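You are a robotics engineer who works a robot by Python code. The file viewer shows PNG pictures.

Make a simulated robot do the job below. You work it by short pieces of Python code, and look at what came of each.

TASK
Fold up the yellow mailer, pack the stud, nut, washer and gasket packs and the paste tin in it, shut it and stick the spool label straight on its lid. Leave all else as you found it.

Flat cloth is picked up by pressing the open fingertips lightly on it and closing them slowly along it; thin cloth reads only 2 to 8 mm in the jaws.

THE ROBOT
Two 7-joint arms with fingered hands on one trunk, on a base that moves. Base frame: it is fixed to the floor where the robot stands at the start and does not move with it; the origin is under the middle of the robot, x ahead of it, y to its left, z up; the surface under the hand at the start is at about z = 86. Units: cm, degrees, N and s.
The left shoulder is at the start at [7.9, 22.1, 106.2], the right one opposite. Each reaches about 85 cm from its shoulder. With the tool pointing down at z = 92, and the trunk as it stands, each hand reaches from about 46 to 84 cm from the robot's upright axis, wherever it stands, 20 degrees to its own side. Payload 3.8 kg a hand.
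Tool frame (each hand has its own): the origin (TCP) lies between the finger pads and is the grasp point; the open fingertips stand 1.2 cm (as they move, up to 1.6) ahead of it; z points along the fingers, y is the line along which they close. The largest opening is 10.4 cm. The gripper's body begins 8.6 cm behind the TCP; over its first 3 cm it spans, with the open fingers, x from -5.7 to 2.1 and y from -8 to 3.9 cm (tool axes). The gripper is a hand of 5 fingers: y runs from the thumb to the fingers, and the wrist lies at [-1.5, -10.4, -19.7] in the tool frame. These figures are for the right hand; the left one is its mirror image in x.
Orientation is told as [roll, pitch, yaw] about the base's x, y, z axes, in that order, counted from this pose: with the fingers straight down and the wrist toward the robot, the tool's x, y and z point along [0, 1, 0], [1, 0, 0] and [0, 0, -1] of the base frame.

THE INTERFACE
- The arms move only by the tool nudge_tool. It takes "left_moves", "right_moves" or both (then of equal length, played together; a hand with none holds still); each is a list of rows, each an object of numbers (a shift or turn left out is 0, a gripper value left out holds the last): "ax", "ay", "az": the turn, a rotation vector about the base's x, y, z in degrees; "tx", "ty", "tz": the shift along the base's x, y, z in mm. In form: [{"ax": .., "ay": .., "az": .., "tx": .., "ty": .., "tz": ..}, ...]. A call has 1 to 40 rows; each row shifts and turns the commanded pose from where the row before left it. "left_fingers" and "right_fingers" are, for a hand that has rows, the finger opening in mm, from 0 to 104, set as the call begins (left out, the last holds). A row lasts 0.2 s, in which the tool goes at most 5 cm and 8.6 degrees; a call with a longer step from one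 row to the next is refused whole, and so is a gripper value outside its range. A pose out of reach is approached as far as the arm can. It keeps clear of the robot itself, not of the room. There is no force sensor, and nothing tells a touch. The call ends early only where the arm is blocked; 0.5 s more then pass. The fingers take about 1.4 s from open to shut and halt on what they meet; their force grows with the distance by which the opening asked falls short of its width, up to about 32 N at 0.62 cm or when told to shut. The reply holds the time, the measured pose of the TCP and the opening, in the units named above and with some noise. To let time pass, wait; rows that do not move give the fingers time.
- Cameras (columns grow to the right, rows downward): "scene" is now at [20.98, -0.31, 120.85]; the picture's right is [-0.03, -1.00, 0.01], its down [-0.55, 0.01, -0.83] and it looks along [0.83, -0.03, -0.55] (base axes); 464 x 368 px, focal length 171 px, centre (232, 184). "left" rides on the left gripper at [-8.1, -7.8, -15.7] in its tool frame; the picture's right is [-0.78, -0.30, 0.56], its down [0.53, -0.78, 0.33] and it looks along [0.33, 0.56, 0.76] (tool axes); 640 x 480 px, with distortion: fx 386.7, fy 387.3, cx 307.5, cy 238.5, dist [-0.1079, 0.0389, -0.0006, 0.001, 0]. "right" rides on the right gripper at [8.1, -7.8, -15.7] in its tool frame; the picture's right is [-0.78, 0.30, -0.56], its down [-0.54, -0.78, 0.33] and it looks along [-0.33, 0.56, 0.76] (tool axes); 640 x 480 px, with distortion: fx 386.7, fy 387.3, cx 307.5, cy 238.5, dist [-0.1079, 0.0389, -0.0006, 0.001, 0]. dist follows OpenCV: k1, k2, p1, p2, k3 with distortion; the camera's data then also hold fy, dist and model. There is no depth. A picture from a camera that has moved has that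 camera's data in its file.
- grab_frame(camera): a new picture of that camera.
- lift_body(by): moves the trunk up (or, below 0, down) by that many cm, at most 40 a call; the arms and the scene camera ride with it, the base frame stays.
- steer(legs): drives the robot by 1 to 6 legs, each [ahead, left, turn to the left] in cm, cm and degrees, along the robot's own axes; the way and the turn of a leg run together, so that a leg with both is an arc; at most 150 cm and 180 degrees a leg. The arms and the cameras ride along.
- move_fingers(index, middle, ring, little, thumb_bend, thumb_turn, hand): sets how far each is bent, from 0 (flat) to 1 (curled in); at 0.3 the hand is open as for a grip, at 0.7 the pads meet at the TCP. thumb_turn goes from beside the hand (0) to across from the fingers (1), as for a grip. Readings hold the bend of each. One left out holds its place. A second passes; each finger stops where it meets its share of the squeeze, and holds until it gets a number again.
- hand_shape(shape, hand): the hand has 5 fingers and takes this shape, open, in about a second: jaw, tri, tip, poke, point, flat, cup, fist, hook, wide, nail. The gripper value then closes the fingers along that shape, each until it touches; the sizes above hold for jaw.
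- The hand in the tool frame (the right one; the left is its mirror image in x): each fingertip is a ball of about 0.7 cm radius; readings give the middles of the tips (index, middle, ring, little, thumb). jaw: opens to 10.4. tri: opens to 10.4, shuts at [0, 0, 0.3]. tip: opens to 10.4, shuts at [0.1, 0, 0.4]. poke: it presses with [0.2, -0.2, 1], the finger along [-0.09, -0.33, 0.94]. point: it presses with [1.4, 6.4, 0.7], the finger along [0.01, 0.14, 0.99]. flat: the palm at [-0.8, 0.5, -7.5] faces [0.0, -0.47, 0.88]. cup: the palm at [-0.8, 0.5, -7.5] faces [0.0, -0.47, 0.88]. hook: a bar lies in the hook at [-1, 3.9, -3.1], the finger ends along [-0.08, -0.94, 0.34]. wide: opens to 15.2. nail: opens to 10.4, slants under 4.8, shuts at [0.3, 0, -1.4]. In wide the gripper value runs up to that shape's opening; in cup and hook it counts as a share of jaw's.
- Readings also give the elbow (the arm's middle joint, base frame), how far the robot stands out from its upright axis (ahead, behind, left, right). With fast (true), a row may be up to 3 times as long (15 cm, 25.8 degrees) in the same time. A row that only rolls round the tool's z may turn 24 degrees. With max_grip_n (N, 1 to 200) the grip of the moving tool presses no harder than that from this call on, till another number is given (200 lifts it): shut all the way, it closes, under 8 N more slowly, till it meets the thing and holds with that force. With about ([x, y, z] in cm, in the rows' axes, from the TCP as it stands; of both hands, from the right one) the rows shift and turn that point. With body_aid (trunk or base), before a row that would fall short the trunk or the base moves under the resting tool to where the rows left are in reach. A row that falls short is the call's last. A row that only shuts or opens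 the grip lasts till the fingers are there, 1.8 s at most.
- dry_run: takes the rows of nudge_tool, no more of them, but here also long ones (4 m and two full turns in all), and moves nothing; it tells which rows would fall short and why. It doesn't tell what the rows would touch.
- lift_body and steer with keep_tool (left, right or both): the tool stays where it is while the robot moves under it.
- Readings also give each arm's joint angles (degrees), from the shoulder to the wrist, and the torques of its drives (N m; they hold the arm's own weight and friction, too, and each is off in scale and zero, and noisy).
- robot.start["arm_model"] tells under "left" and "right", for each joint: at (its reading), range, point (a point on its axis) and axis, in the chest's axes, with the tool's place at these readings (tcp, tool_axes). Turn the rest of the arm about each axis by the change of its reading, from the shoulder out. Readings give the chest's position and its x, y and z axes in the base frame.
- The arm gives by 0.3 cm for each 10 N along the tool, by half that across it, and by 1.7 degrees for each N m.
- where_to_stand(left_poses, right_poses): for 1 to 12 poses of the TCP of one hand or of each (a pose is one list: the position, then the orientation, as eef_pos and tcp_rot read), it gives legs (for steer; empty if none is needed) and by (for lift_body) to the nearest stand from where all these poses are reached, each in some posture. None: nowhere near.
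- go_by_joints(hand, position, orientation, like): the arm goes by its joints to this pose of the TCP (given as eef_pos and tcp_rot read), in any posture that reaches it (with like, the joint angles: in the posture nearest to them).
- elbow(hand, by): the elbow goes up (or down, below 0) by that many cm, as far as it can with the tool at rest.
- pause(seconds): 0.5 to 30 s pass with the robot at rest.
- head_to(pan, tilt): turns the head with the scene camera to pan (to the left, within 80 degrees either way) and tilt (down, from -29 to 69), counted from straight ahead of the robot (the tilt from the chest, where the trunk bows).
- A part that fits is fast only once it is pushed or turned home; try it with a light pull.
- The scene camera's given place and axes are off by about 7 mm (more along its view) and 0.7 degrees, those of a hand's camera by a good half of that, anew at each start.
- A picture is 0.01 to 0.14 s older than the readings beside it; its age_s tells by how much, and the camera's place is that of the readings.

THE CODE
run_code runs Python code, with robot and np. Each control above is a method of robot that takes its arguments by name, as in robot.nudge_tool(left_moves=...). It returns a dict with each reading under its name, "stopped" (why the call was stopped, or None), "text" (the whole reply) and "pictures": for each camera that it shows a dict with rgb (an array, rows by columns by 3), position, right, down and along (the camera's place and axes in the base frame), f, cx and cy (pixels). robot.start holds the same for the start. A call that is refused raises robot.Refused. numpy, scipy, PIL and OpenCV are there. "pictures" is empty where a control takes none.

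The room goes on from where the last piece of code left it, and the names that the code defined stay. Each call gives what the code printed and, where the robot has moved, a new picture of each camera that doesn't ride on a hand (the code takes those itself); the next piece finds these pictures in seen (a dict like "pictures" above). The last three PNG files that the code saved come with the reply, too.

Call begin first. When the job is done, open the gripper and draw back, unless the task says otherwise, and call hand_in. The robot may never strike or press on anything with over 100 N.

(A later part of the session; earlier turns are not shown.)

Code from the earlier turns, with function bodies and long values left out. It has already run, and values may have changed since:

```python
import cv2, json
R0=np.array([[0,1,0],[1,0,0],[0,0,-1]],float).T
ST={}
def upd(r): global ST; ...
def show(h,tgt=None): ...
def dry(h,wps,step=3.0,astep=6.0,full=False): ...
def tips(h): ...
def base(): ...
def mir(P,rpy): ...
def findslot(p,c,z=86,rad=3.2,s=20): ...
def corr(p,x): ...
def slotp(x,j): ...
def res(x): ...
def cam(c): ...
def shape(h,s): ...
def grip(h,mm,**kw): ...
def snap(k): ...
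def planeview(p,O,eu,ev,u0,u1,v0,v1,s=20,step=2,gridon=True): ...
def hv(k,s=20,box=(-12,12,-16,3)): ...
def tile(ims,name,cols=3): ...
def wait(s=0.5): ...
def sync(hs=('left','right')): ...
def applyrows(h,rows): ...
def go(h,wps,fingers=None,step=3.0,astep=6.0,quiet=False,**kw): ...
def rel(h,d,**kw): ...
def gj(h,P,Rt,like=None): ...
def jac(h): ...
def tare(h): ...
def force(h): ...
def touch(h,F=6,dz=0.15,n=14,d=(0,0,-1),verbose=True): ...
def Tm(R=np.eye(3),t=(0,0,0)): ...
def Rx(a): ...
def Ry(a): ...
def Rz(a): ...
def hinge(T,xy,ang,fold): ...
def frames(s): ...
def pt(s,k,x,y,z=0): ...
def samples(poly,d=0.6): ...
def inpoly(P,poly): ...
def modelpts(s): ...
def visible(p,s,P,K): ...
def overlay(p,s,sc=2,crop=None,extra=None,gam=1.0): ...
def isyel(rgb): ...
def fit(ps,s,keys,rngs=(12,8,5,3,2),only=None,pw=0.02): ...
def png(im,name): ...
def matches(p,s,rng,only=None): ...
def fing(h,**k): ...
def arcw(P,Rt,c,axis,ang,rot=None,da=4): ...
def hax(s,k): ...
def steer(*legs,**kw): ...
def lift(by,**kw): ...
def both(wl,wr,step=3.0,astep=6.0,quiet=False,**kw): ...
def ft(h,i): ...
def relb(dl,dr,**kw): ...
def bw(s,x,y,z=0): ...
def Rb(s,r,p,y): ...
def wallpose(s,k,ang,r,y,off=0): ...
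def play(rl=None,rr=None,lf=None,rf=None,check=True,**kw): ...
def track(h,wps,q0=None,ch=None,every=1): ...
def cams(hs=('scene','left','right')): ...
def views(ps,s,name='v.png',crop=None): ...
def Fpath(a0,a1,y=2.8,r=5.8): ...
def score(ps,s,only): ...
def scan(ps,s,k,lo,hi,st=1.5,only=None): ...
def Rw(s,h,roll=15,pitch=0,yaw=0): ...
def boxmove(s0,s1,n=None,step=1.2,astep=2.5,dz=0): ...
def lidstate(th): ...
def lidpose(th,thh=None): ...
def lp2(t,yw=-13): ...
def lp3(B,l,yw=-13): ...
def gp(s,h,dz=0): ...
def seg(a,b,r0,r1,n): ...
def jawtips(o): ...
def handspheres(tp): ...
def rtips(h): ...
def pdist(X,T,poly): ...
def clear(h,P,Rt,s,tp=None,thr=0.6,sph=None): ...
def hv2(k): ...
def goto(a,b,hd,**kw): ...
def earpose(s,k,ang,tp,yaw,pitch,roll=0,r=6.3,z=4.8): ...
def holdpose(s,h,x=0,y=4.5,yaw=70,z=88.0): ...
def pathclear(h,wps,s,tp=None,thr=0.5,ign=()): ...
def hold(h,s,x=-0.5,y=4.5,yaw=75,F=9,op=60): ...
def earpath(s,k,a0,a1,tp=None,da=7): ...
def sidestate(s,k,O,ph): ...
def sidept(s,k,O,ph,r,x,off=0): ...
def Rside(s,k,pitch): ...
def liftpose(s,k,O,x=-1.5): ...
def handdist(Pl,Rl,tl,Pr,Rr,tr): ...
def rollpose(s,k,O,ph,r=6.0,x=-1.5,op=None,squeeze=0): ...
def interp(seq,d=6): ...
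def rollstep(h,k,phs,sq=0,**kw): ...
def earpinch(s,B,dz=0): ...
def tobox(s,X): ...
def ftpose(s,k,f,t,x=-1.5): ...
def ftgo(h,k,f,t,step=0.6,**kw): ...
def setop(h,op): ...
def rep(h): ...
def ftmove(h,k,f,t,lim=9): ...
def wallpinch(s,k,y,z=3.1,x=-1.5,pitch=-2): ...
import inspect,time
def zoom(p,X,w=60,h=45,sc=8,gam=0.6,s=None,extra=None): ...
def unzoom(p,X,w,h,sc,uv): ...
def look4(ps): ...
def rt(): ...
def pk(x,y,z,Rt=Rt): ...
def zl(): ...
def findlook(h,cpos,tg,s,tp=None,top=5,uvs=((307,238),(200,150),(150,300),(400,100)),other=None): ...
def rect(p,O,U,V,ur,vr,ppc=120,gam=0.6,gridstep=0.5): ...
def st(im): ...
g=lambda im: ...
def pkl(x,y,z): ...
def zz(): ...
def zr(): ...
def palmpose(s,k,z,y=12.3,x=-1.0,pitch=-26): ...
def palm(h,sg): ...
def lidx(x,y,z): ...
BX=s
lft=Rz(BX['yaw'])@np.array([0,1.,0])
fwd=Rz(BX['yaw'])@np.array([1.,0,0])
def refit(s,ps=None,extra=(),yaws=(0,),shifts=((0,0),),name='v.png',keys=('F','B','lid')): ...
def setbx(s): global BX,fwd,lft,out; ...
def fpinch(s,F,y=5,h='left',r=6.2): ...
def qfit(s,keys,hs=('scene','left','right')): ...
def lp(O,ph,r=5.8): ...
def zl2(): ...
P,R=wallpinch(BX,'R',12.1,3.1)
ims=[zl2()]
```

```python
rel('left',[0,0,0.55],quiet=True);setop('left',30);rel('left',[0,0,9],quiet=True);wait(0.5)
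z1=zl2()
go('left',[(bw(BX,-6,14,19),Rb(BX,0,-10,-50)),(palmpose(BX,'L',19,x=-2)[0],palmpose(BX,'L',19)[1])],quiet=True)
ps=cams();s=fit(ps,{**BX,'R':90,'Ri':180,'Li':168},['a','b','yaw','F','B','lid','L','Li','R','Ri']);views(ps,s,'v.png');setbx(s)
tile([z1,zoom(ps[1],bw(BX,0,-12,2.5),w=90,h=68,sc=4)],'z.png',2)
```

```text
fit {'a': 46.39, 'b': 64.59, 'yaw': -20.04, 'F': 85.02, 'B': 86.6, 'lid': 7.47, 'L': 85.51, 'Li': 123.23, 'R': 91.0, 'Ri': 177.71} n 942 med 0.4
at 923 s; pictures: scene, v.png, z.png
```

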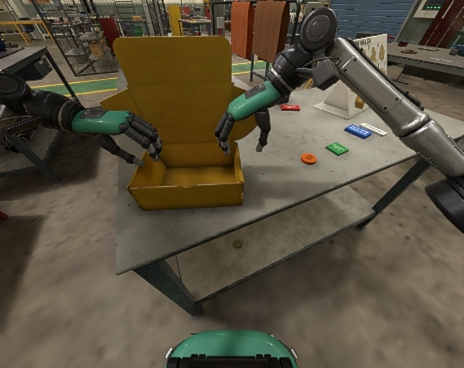

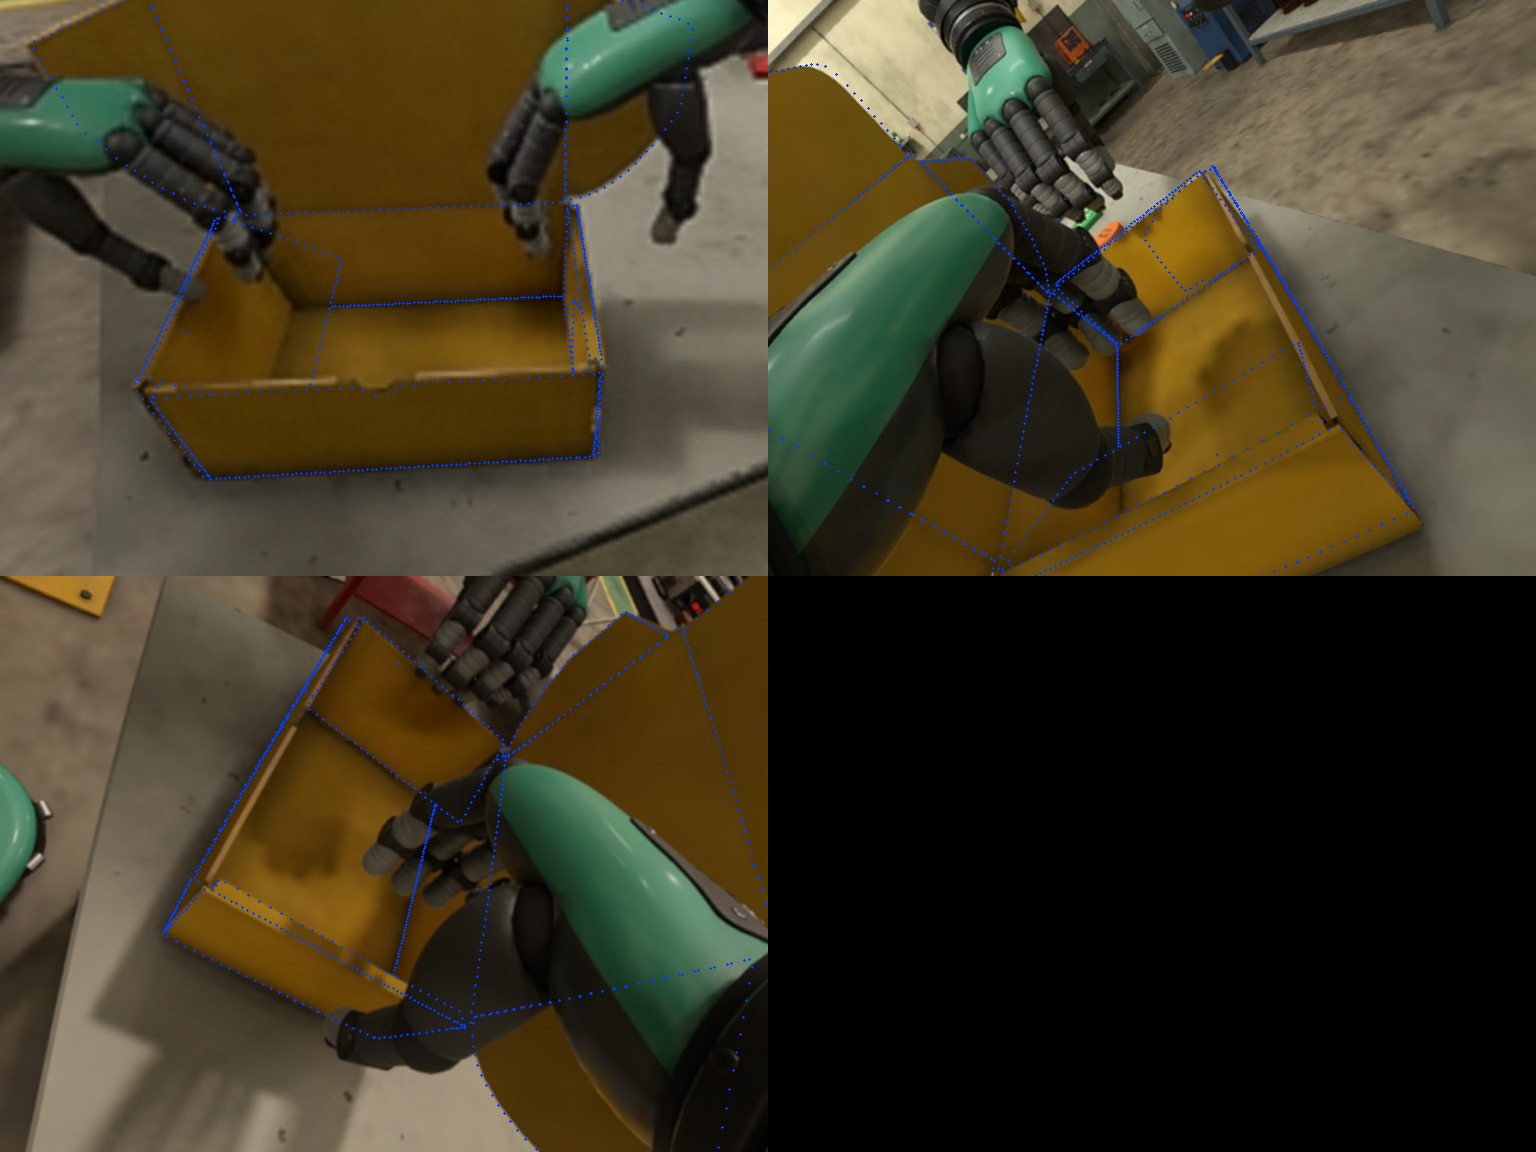

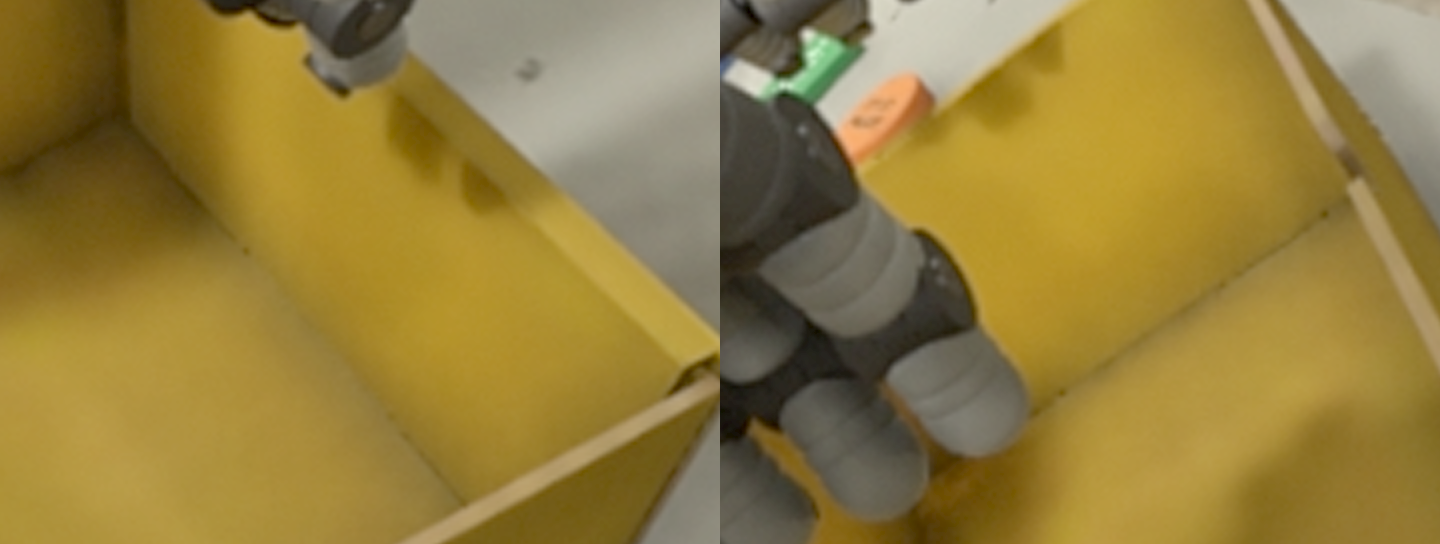

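```python
s=fit(ps,{**BX,'F':89,'Li':166,'L':87},['a','b','yaw'],only=['floor','B','R','lid'],rngs=(5,3,2));s=fit(ps,s,['a','b','yaw','F','L'],rngs=(5,3,2));setbx(s)
P,R=wallpinch(BX,'R',12.4,4.5,x=-1.5)
go('right',[(P+[0,0,7],R),(P,R)],fingers=40,quiet=True);grip('right',0,max_grip_n=10);wait(0.8);touch('right',5,0.15,verbose=False)
shape('left','flat');fing('left',thumb_bend=0.0,thumb_turn=0.0)
ps=cams();s=fit(ps,BX,['a','b','yaw','F','B'],rngs=(5,3,2));setbx(s)
go('left',[palmpose(BX,'L',13,y=11.9),palmpose(BX,'L',9.4,y=11.9)],quiet=True)
def zr(): return zoom(cam('right'),bw(BX,0,12.2,3),w=90,h=68,sc=4)
tare('left');ims=[zr()];nx=10
for i in range(20):
    rel('left',[0,0,-0.25],quiet=True);f=force('left');print(i,palm('left',1),(Rz(-BX['yaw'])@f).round(1))
    if f[2]>nx and len(ims)<3: ims.append(zr());nx+=11
    if np.linalg.norm(f)>30 or palm('left',1)[2]<7.8: break
while len(ims)<4: ims.append(zr())
tile(ims[:4],'v.png',2)
```

```text
fit {'a': 46.36, 'b': 64.57, 'yaw': -20.26} n 284 med 0.3
fit {'a': 46.37, 'b': 64.58, 'yaw': -20.19, 'F': 90.01, 'L': 85.78} n 999 med 0.37
fit {'a': 46.52, 'b': 64.28, 'yaw': -21.52, 'F': 89.49, 'B': 86.71} n 583 med 0.58
0 [-0.99 11.91  9.09] [-0.2  1.4  1.1]
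1 [-1.01 12.14  8.97] [ 0.2 -0.1  0.2]
2 [-1.17 12.02  8.81] [0.5 0.5 2.2]
3 [-1.03 11.89  8.62] [0.9 0.8 4. ]
4 [-1.   11.88  8.58] [1.1 0.7 6.2]
5 [-1.08 11.84  8.58] [ 1.6 -0.1  8.7]
6 [-1.07 11.84  8.46] [ 1.5 -0.2 11.5]
7 [-1.09 11.81  8.44] [ 4.5  0.1 13.2]
8 [-1.05 11.83  8.42] [ 2.5  0.3 17.2]
9 [-1.21 11.81  8.28] [ 2.3  0.1 21.6]
10 [-1.25 11.8   8.28] [ 2.  -0.7 22.4]
11 [-1.23 11.78  8.27] [ 2.2 -0.4 25.4]
12 [-1.24 11.78  8.25] [ 4.9 -1.3 28.9]
13 [-1.2  11.73  8.3 ] [ 3.5 -1.3 31.9]
at 940 s; pictures: scene, v.png
```

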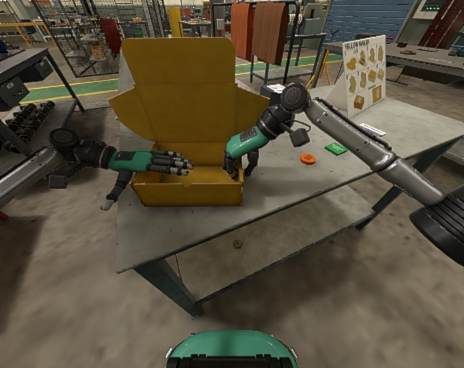

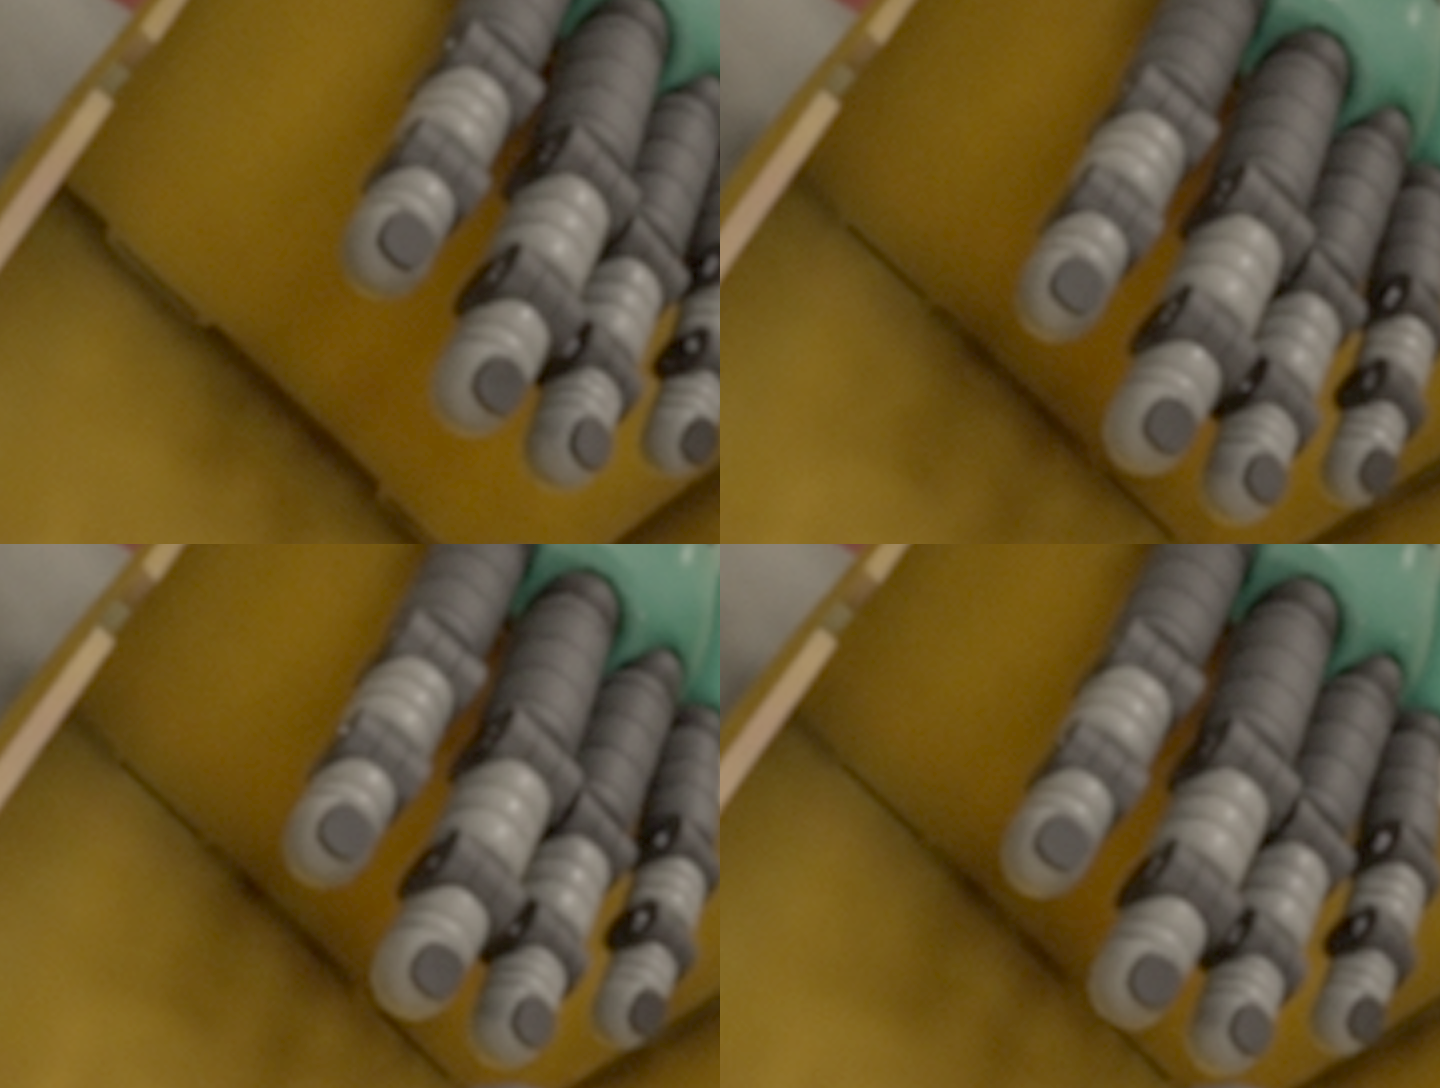

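```python
rel('left',[0,0,1.9],quiet=True);print((Rz(-BX['yaw'])@force('left')).round(1));ims=[]
fing('left',index=.6,middle=.6,ring=.6,little=.6)
for b in (0.76,0.84,0.92):
    fing('left',index=b,middle=b,ring=b,little=b);print(b,tobox(BX,tips('left'))[:4,1:].round(1).tolist(),(Rz(-BX['yaw'])@force('left')).round(1),ST['left_bend'])
    if b>0.8: ims.append(zr())
for i in range(8):
    rel('left',[0,0,-0.25],quiet=True);f=force('left');print(i,palm('left',1),tobox(BX,tips('left'))[:4,1].round(1),(Rz(-BX['yaw'])@f).round(1))
    if i==3: ims.append(zr())
    if np.linalg.norm(f)>32: break
while len(ims)<4: ims.append(zr())
tile(ims,'v.png',2)
```

```text
[ 2.3 -0.3  8.4]
0.76 [[6.1, 2.3], [5.3, 2.3], [5.5, 2.5], [7.3, 3.7]] [ 1.7 -0.6  8.8] [0.52, 0.45, 0.47, 0.56, 0.02, 0.0]
0.84 [[9.6, 2.0], [9.0, 1.9], [9.1, 1.9], [10.3, 3.2]] [ 1.9 -0.8  8.7] [0.76, 0.74, 0.73, 0.76, 0.02, 0.0]
0.92 [[11.1, 2.6], [11.5, 2.8], [11.5, 2.6], [11.4, 3.6]] [ 1.1 -5.4  8.6] [0.83, 0.84, 0.82, 0.82, 0.02, 0.0]
0 [-1.15 11.58  8.4 ] [11.1 11.4 11.5 11.4] [ 0.5 -4.8 10.5]
1 [-1.13 11.53  8.42] [11.1 11.4 11.4 11.3] [ 1.4 -6.7 13.7]
2 [-1.12 11.48  8.39] [11.  11.4 11.5 11.3] [ 0.7 -5.1 16.9]
3 [-1.1  11.61  8.32] [11.2 11.5 11.6 11.5] [ 0.9 -4.8 20. ]
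4 [-1.12 11.6   8.31] [11.2 11.5 11.6 11.5] [ 3.2 -5.5 23. ]
5 [-1.12 11.6   8.28] [11.2 11.5 11.6 11.5] [ 0.6 -5.4 26.9]
6 [-1.26 11.61  8.27] [11.2 11.5 11.6 11.5] [ 1.3 -8.  29. ]
7 [-1.28 11.58  8.24] [11.5 11.5 11.5 11.6] [ 3.1 -7.4 33. ]
at 950 s; pictures: scene, v.png
```

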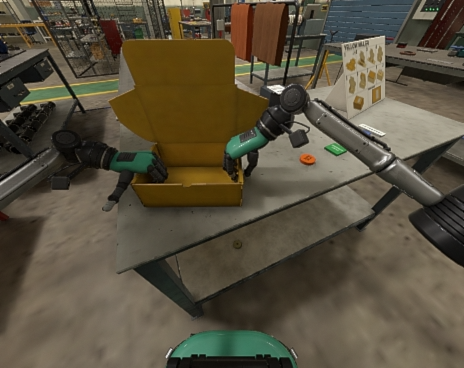

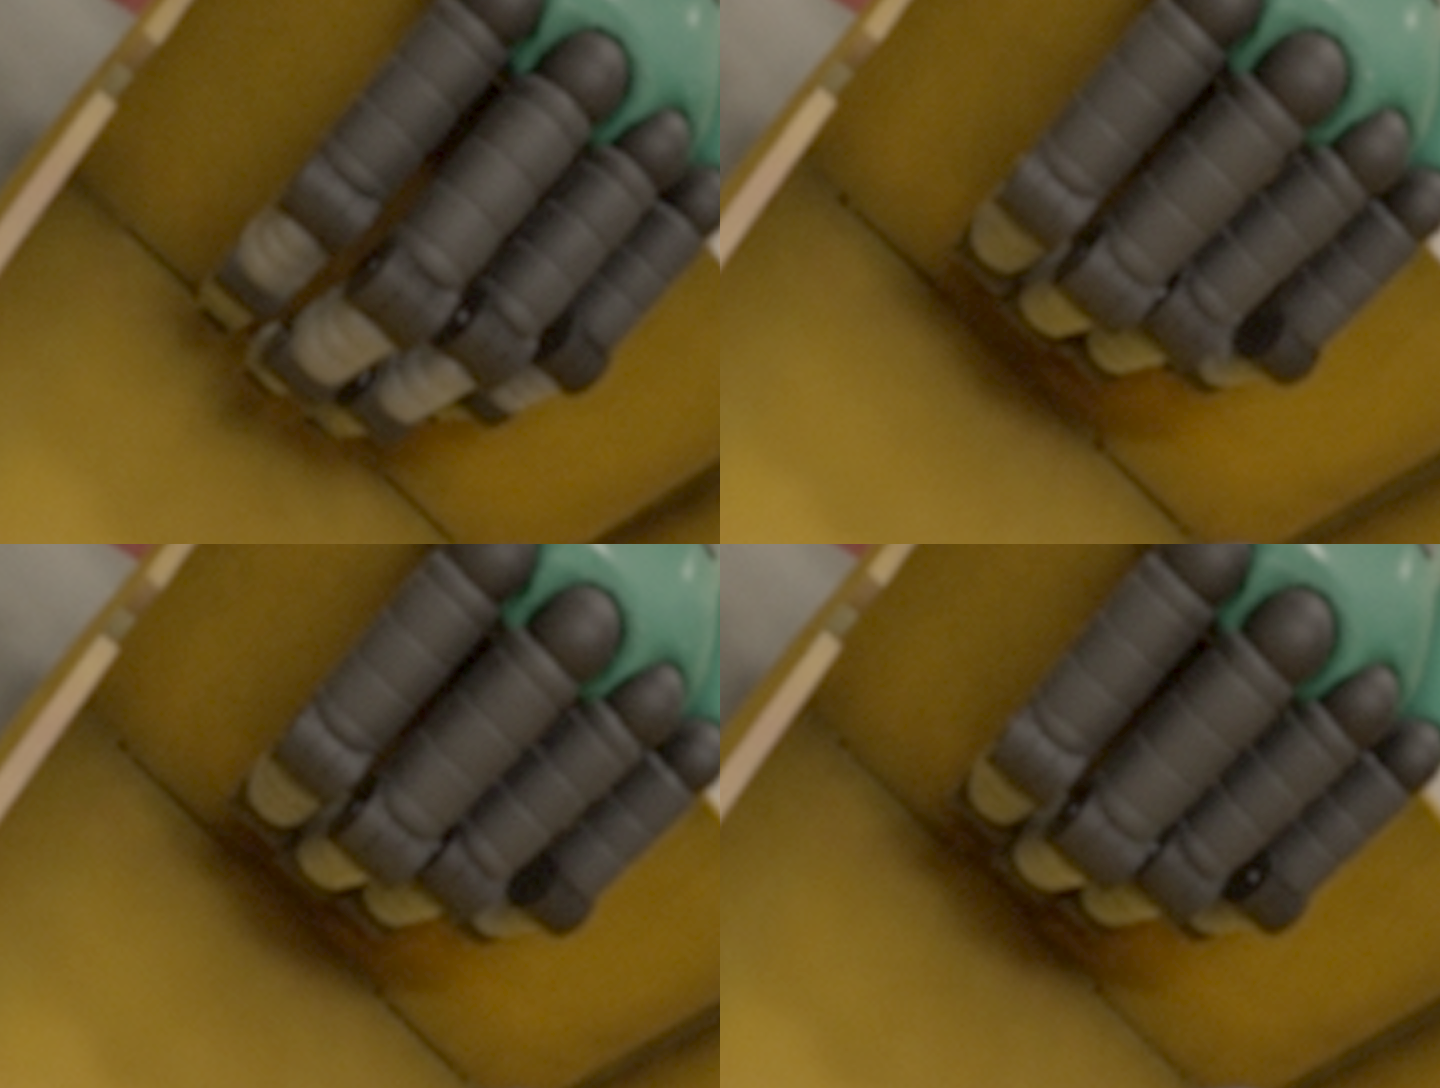

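```python
rel('left',[0,0,-0.35],quiet=True);print((Rz(-BX['yaw'])@force('left')).round(1));ims=[zr()]
fing('left',index=.6,middle=.6,ring=.6,little=.6);fing('left',index=.1,middle=.1,ring=.1,little=.1)
rel('left',[0,0,1.5],quiet=True);rel('left',[0,0,1.5],quiet=True);rel('left',[0,0,7]+lft*4,quiet=True);wait(1);ims.append(zr())
rel('right',[0,0,0.3],quiet=True);setop('right',36);wait(0.5);ims.append(zr())
shape('left','jaw');rel('right',[0,0,10],quiet=True)
ps=cams();ims.append(zoom(ps[1],bw(BX,0,-12,2.5),w=90,h=68,sc=4))
tile(ims,'z.png',2)
s=fit(ps,{**BX,'Li':178,'L':89},['a','b','yaw','F','B','lid','L','R'],rngs=(6,4,3,2));views(ps,s,'v.png')
```

```text
[ 3.8 -8.1 36.4]
fit {'a': 46.98, 'b': 63.8, 'yaw': -22.94, 'F': 87.25, 'B': 89.42, 'lid': 2.91, 'L': 86.47, 'R': 89.95} n 980 med 0.47
at 962 s; pictures: scene, z.png, v.png
```

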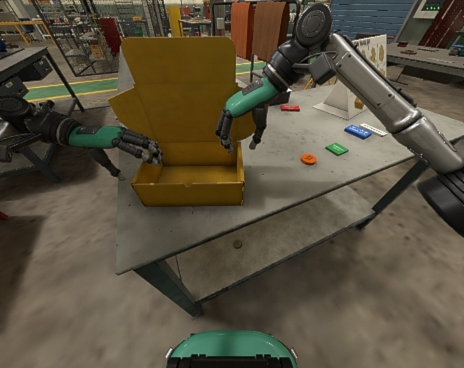

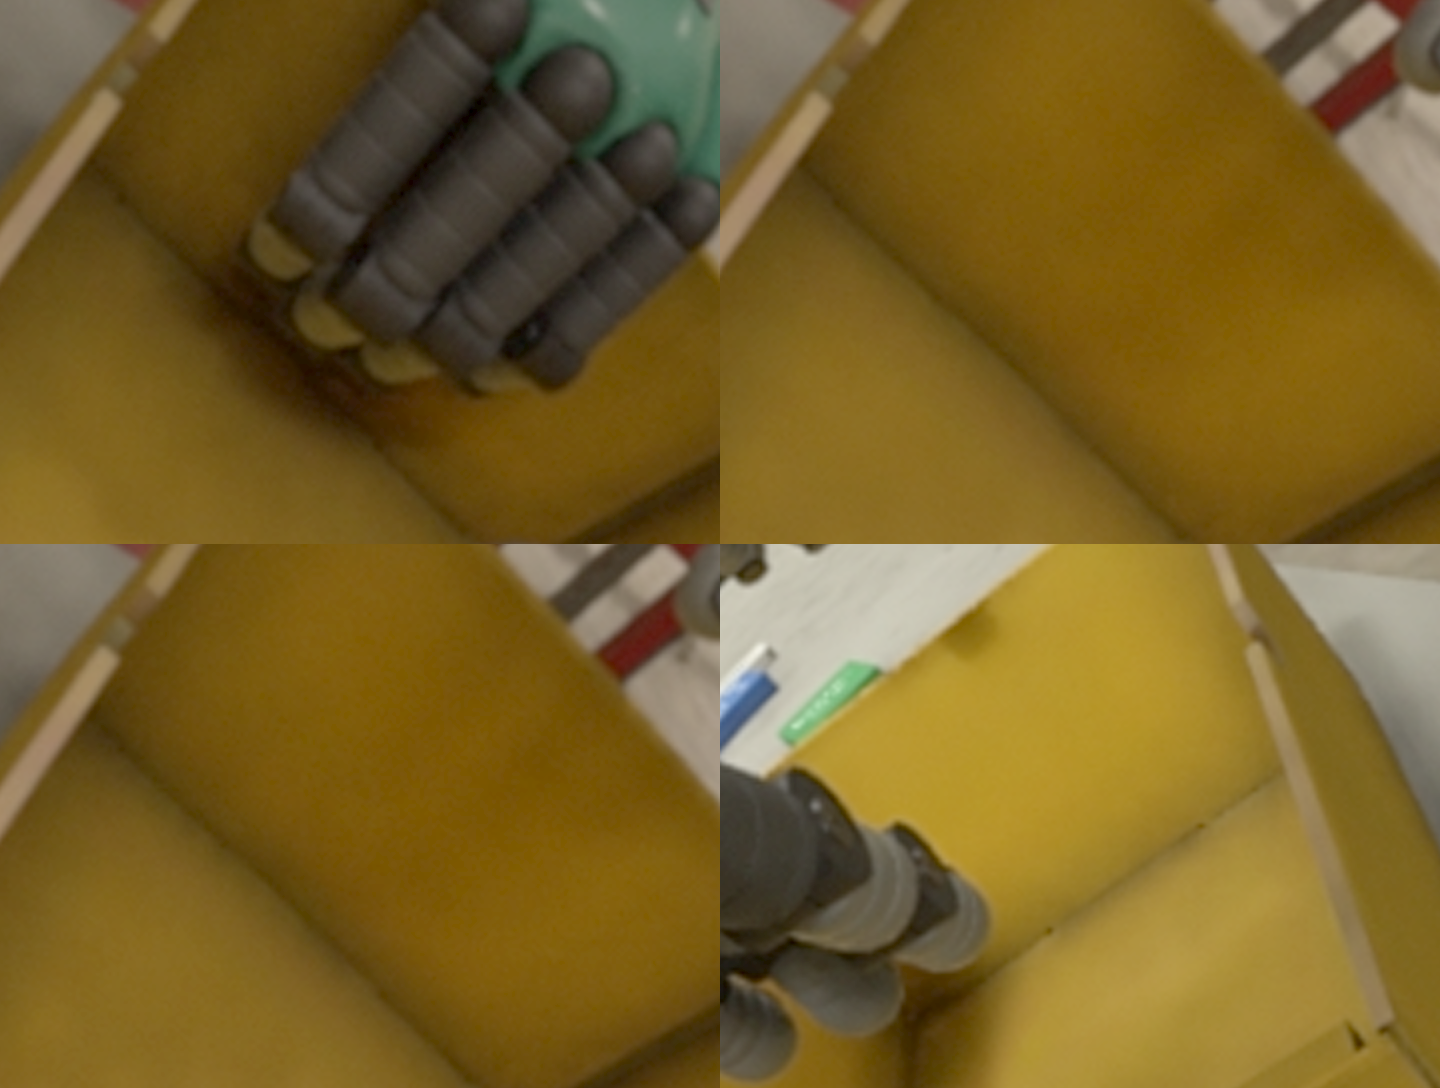

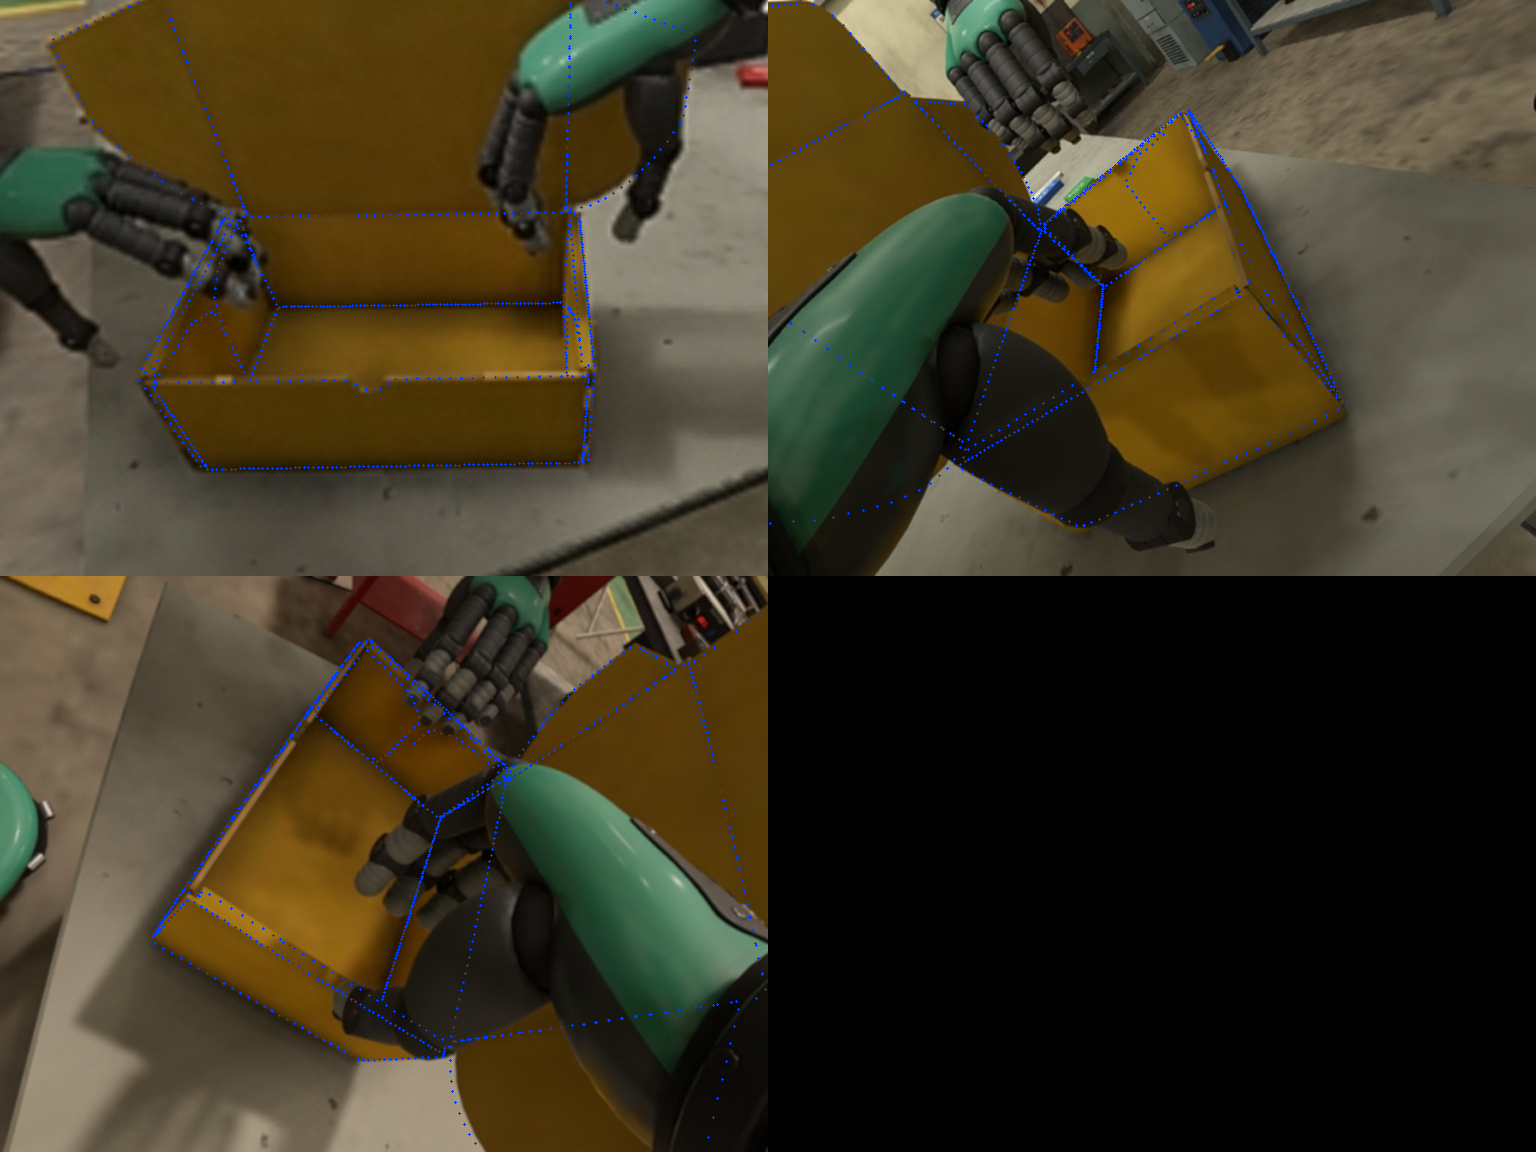

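```python
setbx({**s,'F':89.5,'L':89,'R':90,'Li':180,'Ri':180})
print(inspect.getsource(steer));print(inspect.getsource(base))
wl=[(bw(BX,-6,16,20),Rb(BX,0,-12,-55)),(gp(BX,'left',11)[0]-fwd*1,gp(BX,'left')[1])]
wr=[(bw(BX,-6,-14,20),Rb(BX,0,-5,50)),(gp(BX,'right',11)[0]-fwd*1,gp(BX,'right')[1])]
print(dry('left',wl),dry('right',wr),pathclear('left',wl,BX,None,0.5),pathclear('right',wr,BX,None,0.5))
both(wl,wr,lf=36,rf=36)
def goto(a,b,hd,**kw):
    p,h=base();d=Rz(-h)[:2,:2]@(np.array([a,b])-p);t=hd-h
    if abs(t)>1:
        th=np.radians(t);M=np.array([[np.sin(th),-(1-np.cos(th))],[1-np.cos(th),np.sin(th)]])/th;d=np.linalg.solve(M,d)
    steer([float(d[0]),float(d[1]),float(t)],**kw);sync(('left','right'))
goto(-2.5,68,-12,keep_tool='both');show('left');show('right')
ps=cams();s=fit(ps,BX,['a','b','yaw','F','B','lid'],rngs=(6,4,3,2));views(ps,s,'v.png')
```

```text
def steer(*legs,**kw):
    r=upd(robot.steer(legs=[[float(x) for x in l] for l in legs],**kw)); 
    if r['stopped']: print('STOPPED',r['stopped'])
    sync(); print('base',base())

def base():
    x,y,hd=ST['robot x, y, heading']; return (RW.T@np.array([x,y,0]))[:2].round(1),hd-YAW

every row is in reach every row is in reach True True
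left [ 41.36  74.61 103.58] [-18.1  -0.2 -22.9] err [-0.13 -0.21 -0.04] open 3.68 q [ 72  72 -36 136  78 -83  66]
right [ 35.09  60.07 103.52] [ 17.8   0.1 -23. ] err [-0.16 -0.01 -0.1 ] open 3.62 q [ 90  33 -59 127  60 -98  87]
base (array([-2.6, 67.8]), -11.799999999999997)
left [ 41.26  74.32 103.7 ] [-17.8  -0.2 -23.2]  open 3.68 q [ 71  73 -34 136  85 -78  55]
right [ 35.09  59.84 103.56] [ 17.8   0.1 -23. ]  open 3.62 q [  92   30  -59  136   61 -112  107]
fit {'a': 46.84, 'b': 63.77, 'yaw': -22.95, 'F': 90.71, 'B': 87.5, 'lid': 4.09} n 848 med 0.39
at 973 s; pictures: scene, v.png
```

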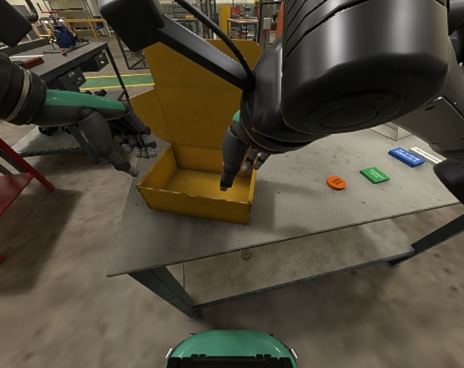

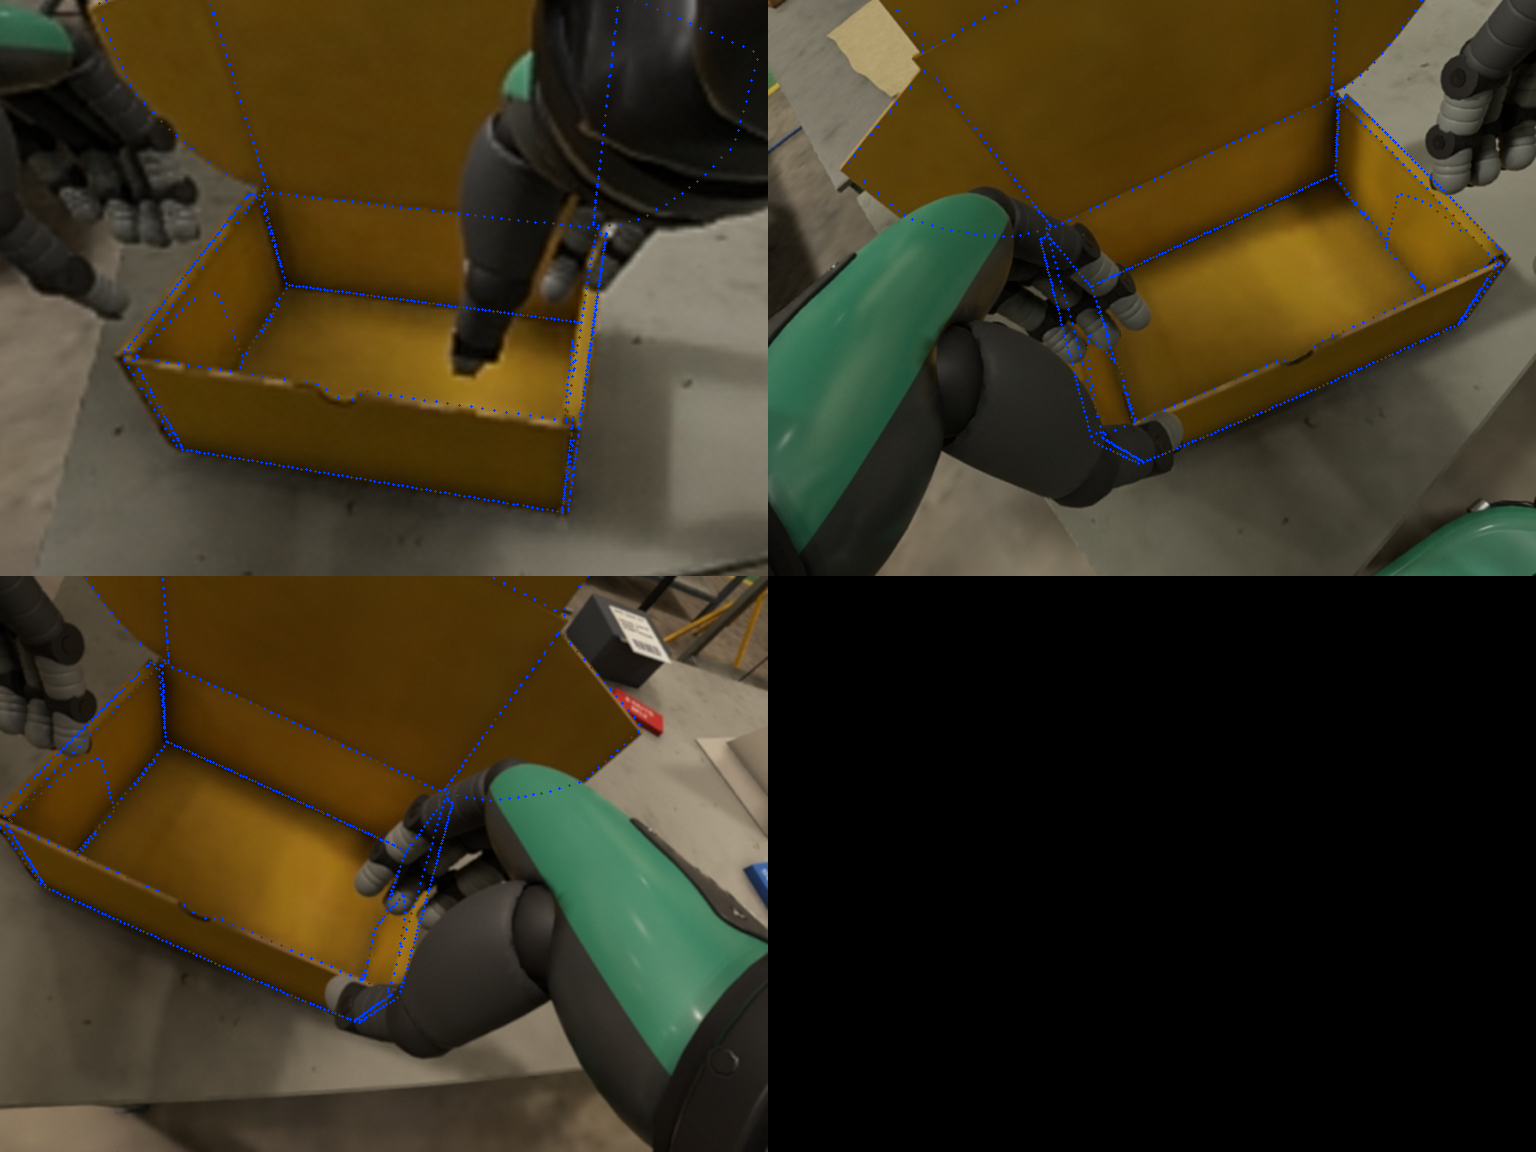

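```python
setbx(s)
Pl_,Rl_=wallpinch(BX,'L',12.5,5.5,x=-2.5);Pr_,Rr_=wallpinch(BX,'R',12.45,5.5,x=-2.5)
wl=[(bw(BX,-6,12,17),Rb(BX,-8,-2,-50)),(Pl_+[0,0,8],Rl_),(Pl_,Rl_)];wr=[(bw(BX,-6,-12,17),Rb(BX,8,-2,50)),(Pr_+[0,0,8],Rr_),(Pr_,Rr_)]
print(dry('left',wl),dry('right',wr),pathclear('left',wl,BX,None,0.3),pathclear('right',wr,BX,None,0.3))
both(wl,wr)
upd(robot.nudge_tool(left_moves=[{}],right_moves=[{}],left_fingers=0,right_fingers=0,max_grip_n=8));wait(0.8)
s1={**BX,'a':45.,'b':57.,'yaw':0.}
wl,wr=boxmove(BX,s1);print(dry('left',wl),dry('right',wr))
both(wl,wr)
ps=cams();s=fit(ps,s1,['a','b','yaw','F','B','lid'],rngs=(8,5,3,2));views(ps,s,'v.png')
```

```text
every row is in reach every row is in reach True True
left [49.49 76.2  91.53] [-1.000e-01 -2.200e+00 -1.128e+02] err [ 0.08 -0.05 -0.09] open 3.69 q [ 65  49 -40  93 104 -94 -62]
right [39.55 53.24 91.35] [ 0.1 -2.  67. ] err [-0.13 -0.04 -0.27] open 3.62 q [ 69  48 -54 117  89 -72 -19]
every row is in reach every row is in reach
left [42.67 69.56 91.63] [  0.2  -2.2 -90.4] err [0.17 0.06 0.01] open 0.58 q [ 58  54 -41 119  91 -76 -26]
right [42.39 44.67 91.37] [ 0.2 -2.4 90.5] err [-0.11  0.12 -0.25] open 0.69 q [ 71  46 -50  95 105 -89 -58]
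fit {'a': 45.09, 'b': 57.07, 'yaw': 0.24, 'F': 90.95, 'B': 88.16, 'lid': 3.94} n 823 med 0.47
at 982 s; pictures: scene, v.png
```

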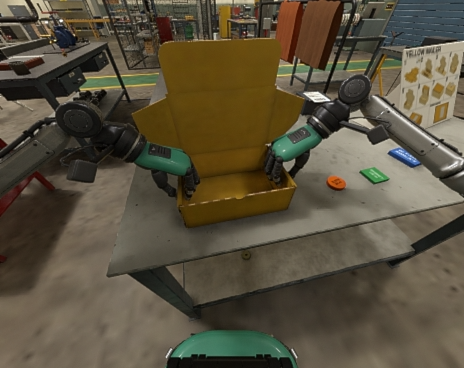

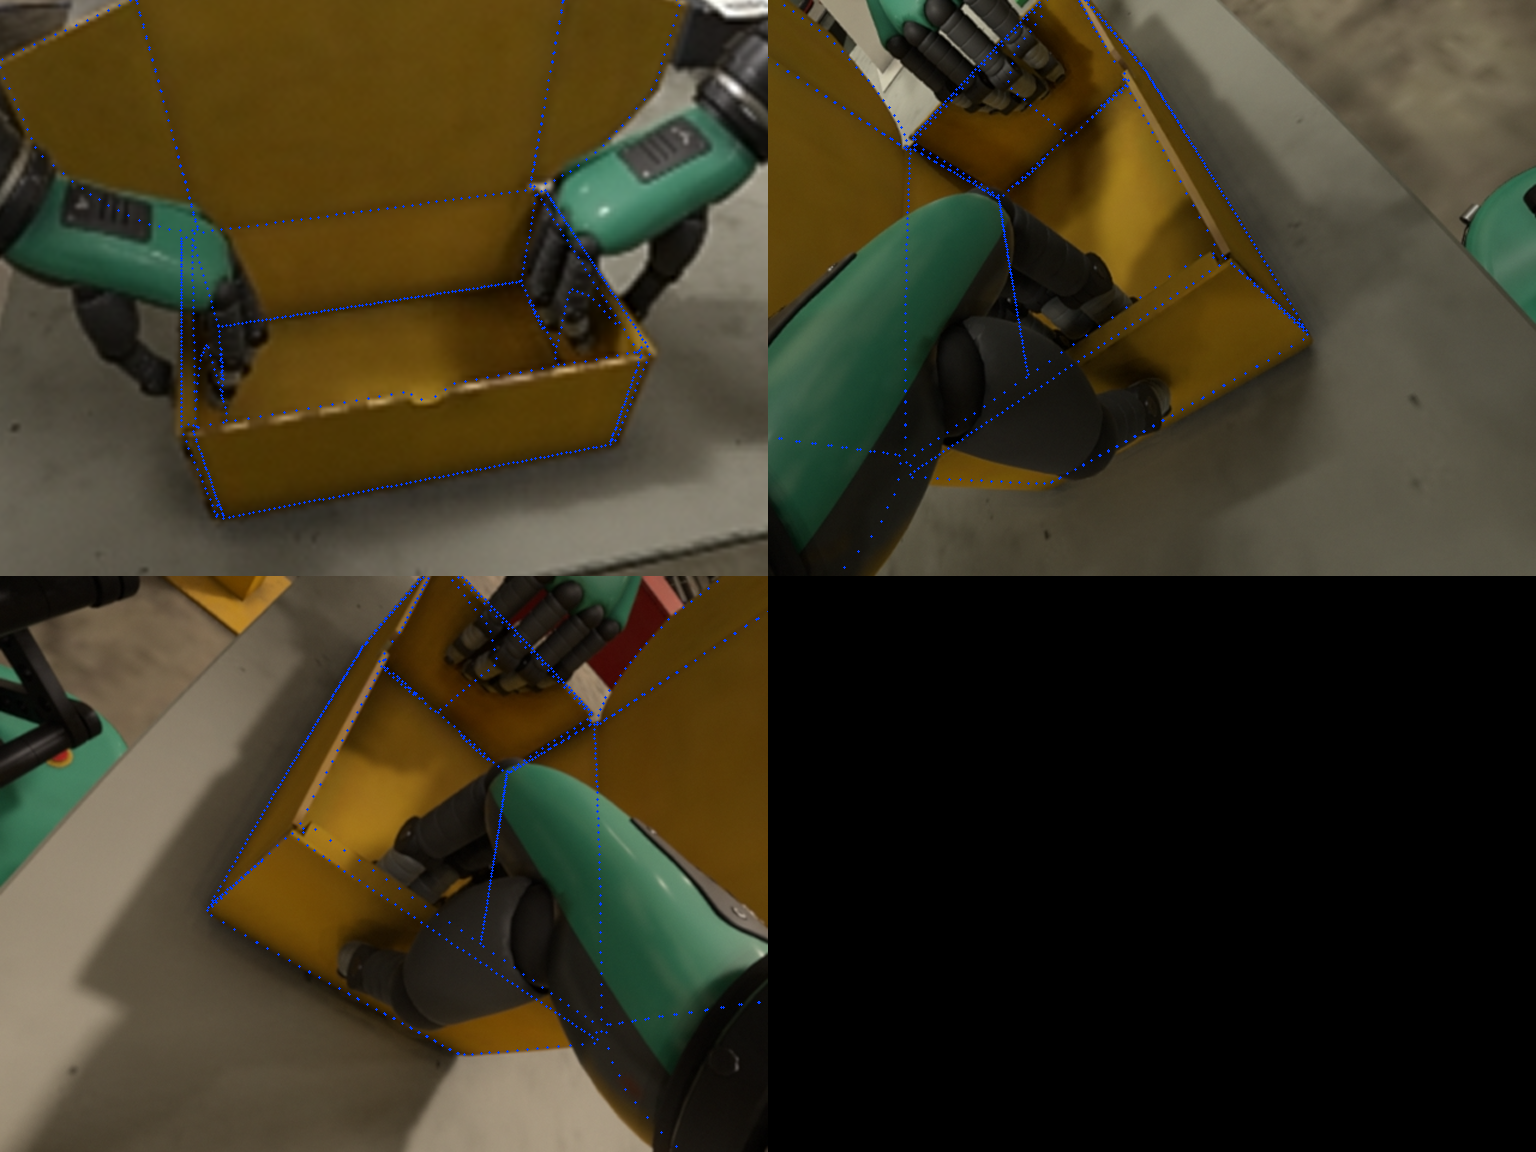

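```python
setbx(s)
upd(robot.nudge_tool(left_moves=[{}],right_moves=[{}],left_fingers=40,right_fingers=40));wait(0.5)
relb([0,0,9],[0,0,9])
z=zoom(cam('left'),bw(BX,0,-12,2.5),w=90,h=68,sc=4);z2=zoom(cam('right'),bw(BX,0,12,2.5),w=90,h=68,sc=4);tile([z,z2],'z.png',2)
p0,h0=base()
def rob(x,y,z): p0,h0=base();return np.r_[p0,0]+Rz(h0)@np.array([x,y,z],float)
Rpark=lambda h:Rz(base()[1]+(-60 if h=='left' else 60))@R0
wl=[(rob(34,22,104),Rpark('left')),(rob(22,36,102),Rz(base()[1]-45)@R0)]
wr=[(np.array([36,40,105.]),Rz(75)@R0),(np.array([36,40,105.]),Rz(70)@R0)]
print(dry('left',wl),dry('right',wr));both(wl,wr)
goto(-3,36,0);show('left');show('right')
```

```text
left [ 42.53  69.25 100.42] [  0.2  -2.1 -90.2] err [ 0.03 -0.25 -0.2 ] open 4.08 q [ 71  51 -38 117  98 -85 -19]
right [ 42.79  44.57 100.63] [-0.1 -2.4 90.1] err [0.29 0.02 0.01] open 4.03 q [ 82  43 -48  91 110 -96 -52]
every row is in reach every row is in reach
left [ 26.42  98.79 101.82] [  0.   -0.1 -57.1] err [ 0.12  0.25 -0.18] open 4.08 q [107 143 -68 141 133 -83 -42]
right [ 35.94  40.1  105.2 ] [-0.2  0.  69.9] err [-0.06  0.1   0.2 ] open 4.03 q [ 81  62 -41 110 113 -91 -31]
base (array([-3.2, 37.1]), -0.3000000000000007)
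left [ 18.83  72.81 101.85] [  0.    0.2 -45.2]  open 4.08 q [107 142 -67 141 133 -83 -42]
right [ 40.21  17.44 105.04] [-0.3  0.  81.8]  open 4.03 q [ 81  62 -41 110 113 -91 -31]
at 992 s; pictures: scene, z.png
```

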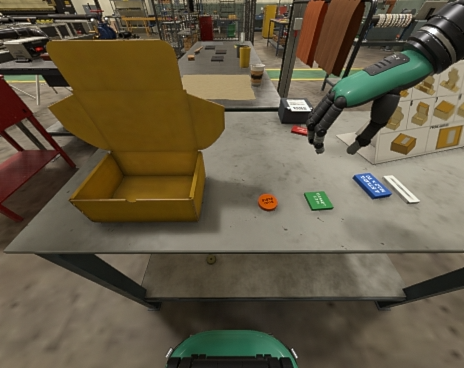

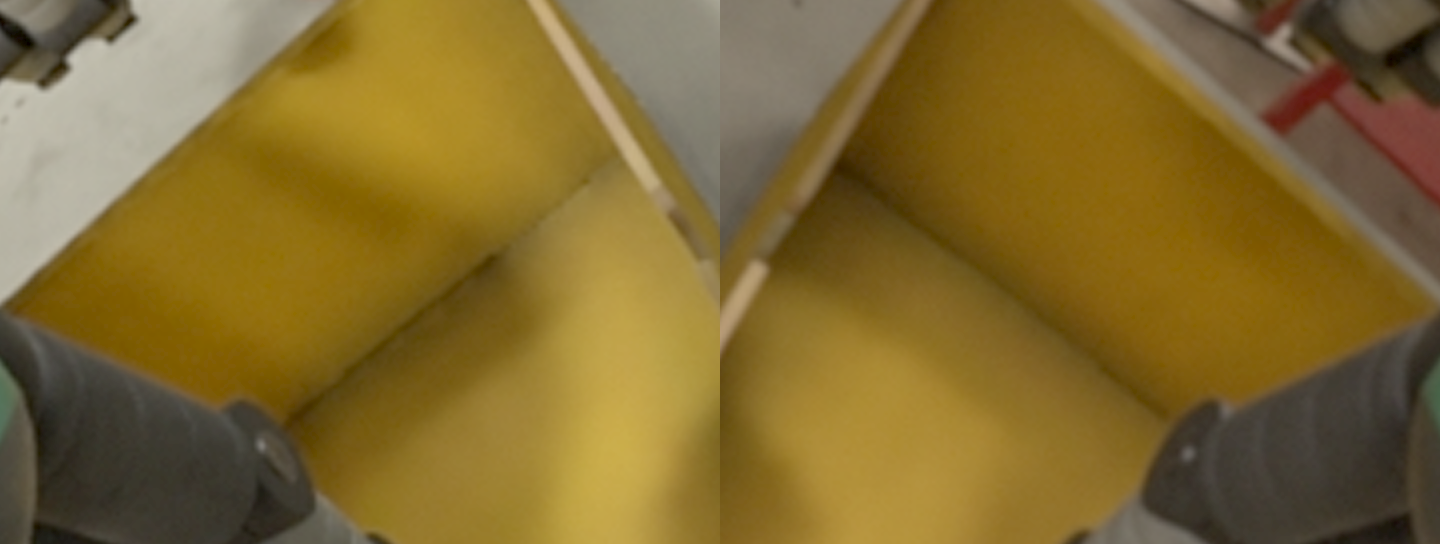

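```python
print({k:v for k,v in ST.items() if 'elbow' in k})
IP=[]
for P,yaw in(((45,19,100),75),((45,5,100),70),((47,-9,100),60),((44,-17,101),60)):
    go('right',(np.array(P,float),Rz(yaw)@R0),quiet=True,fingers=70);IP.append(cam('right'))
tile([overlay(p,None,1.2) for p in IP],'v.png',2); show('right')
```

```text
{'left_elbow': [14.96, 79.54, 109.7], 'right_elbow': [12.58, -16.77, 107.25]}
right [ 43.84 -17.15 100.79] [ 0.3 -0.3 59.9]  open 6.72 q [  76   75  -36   61  107 -103  -69]
at 997 s; pictures: scene, v.png
```

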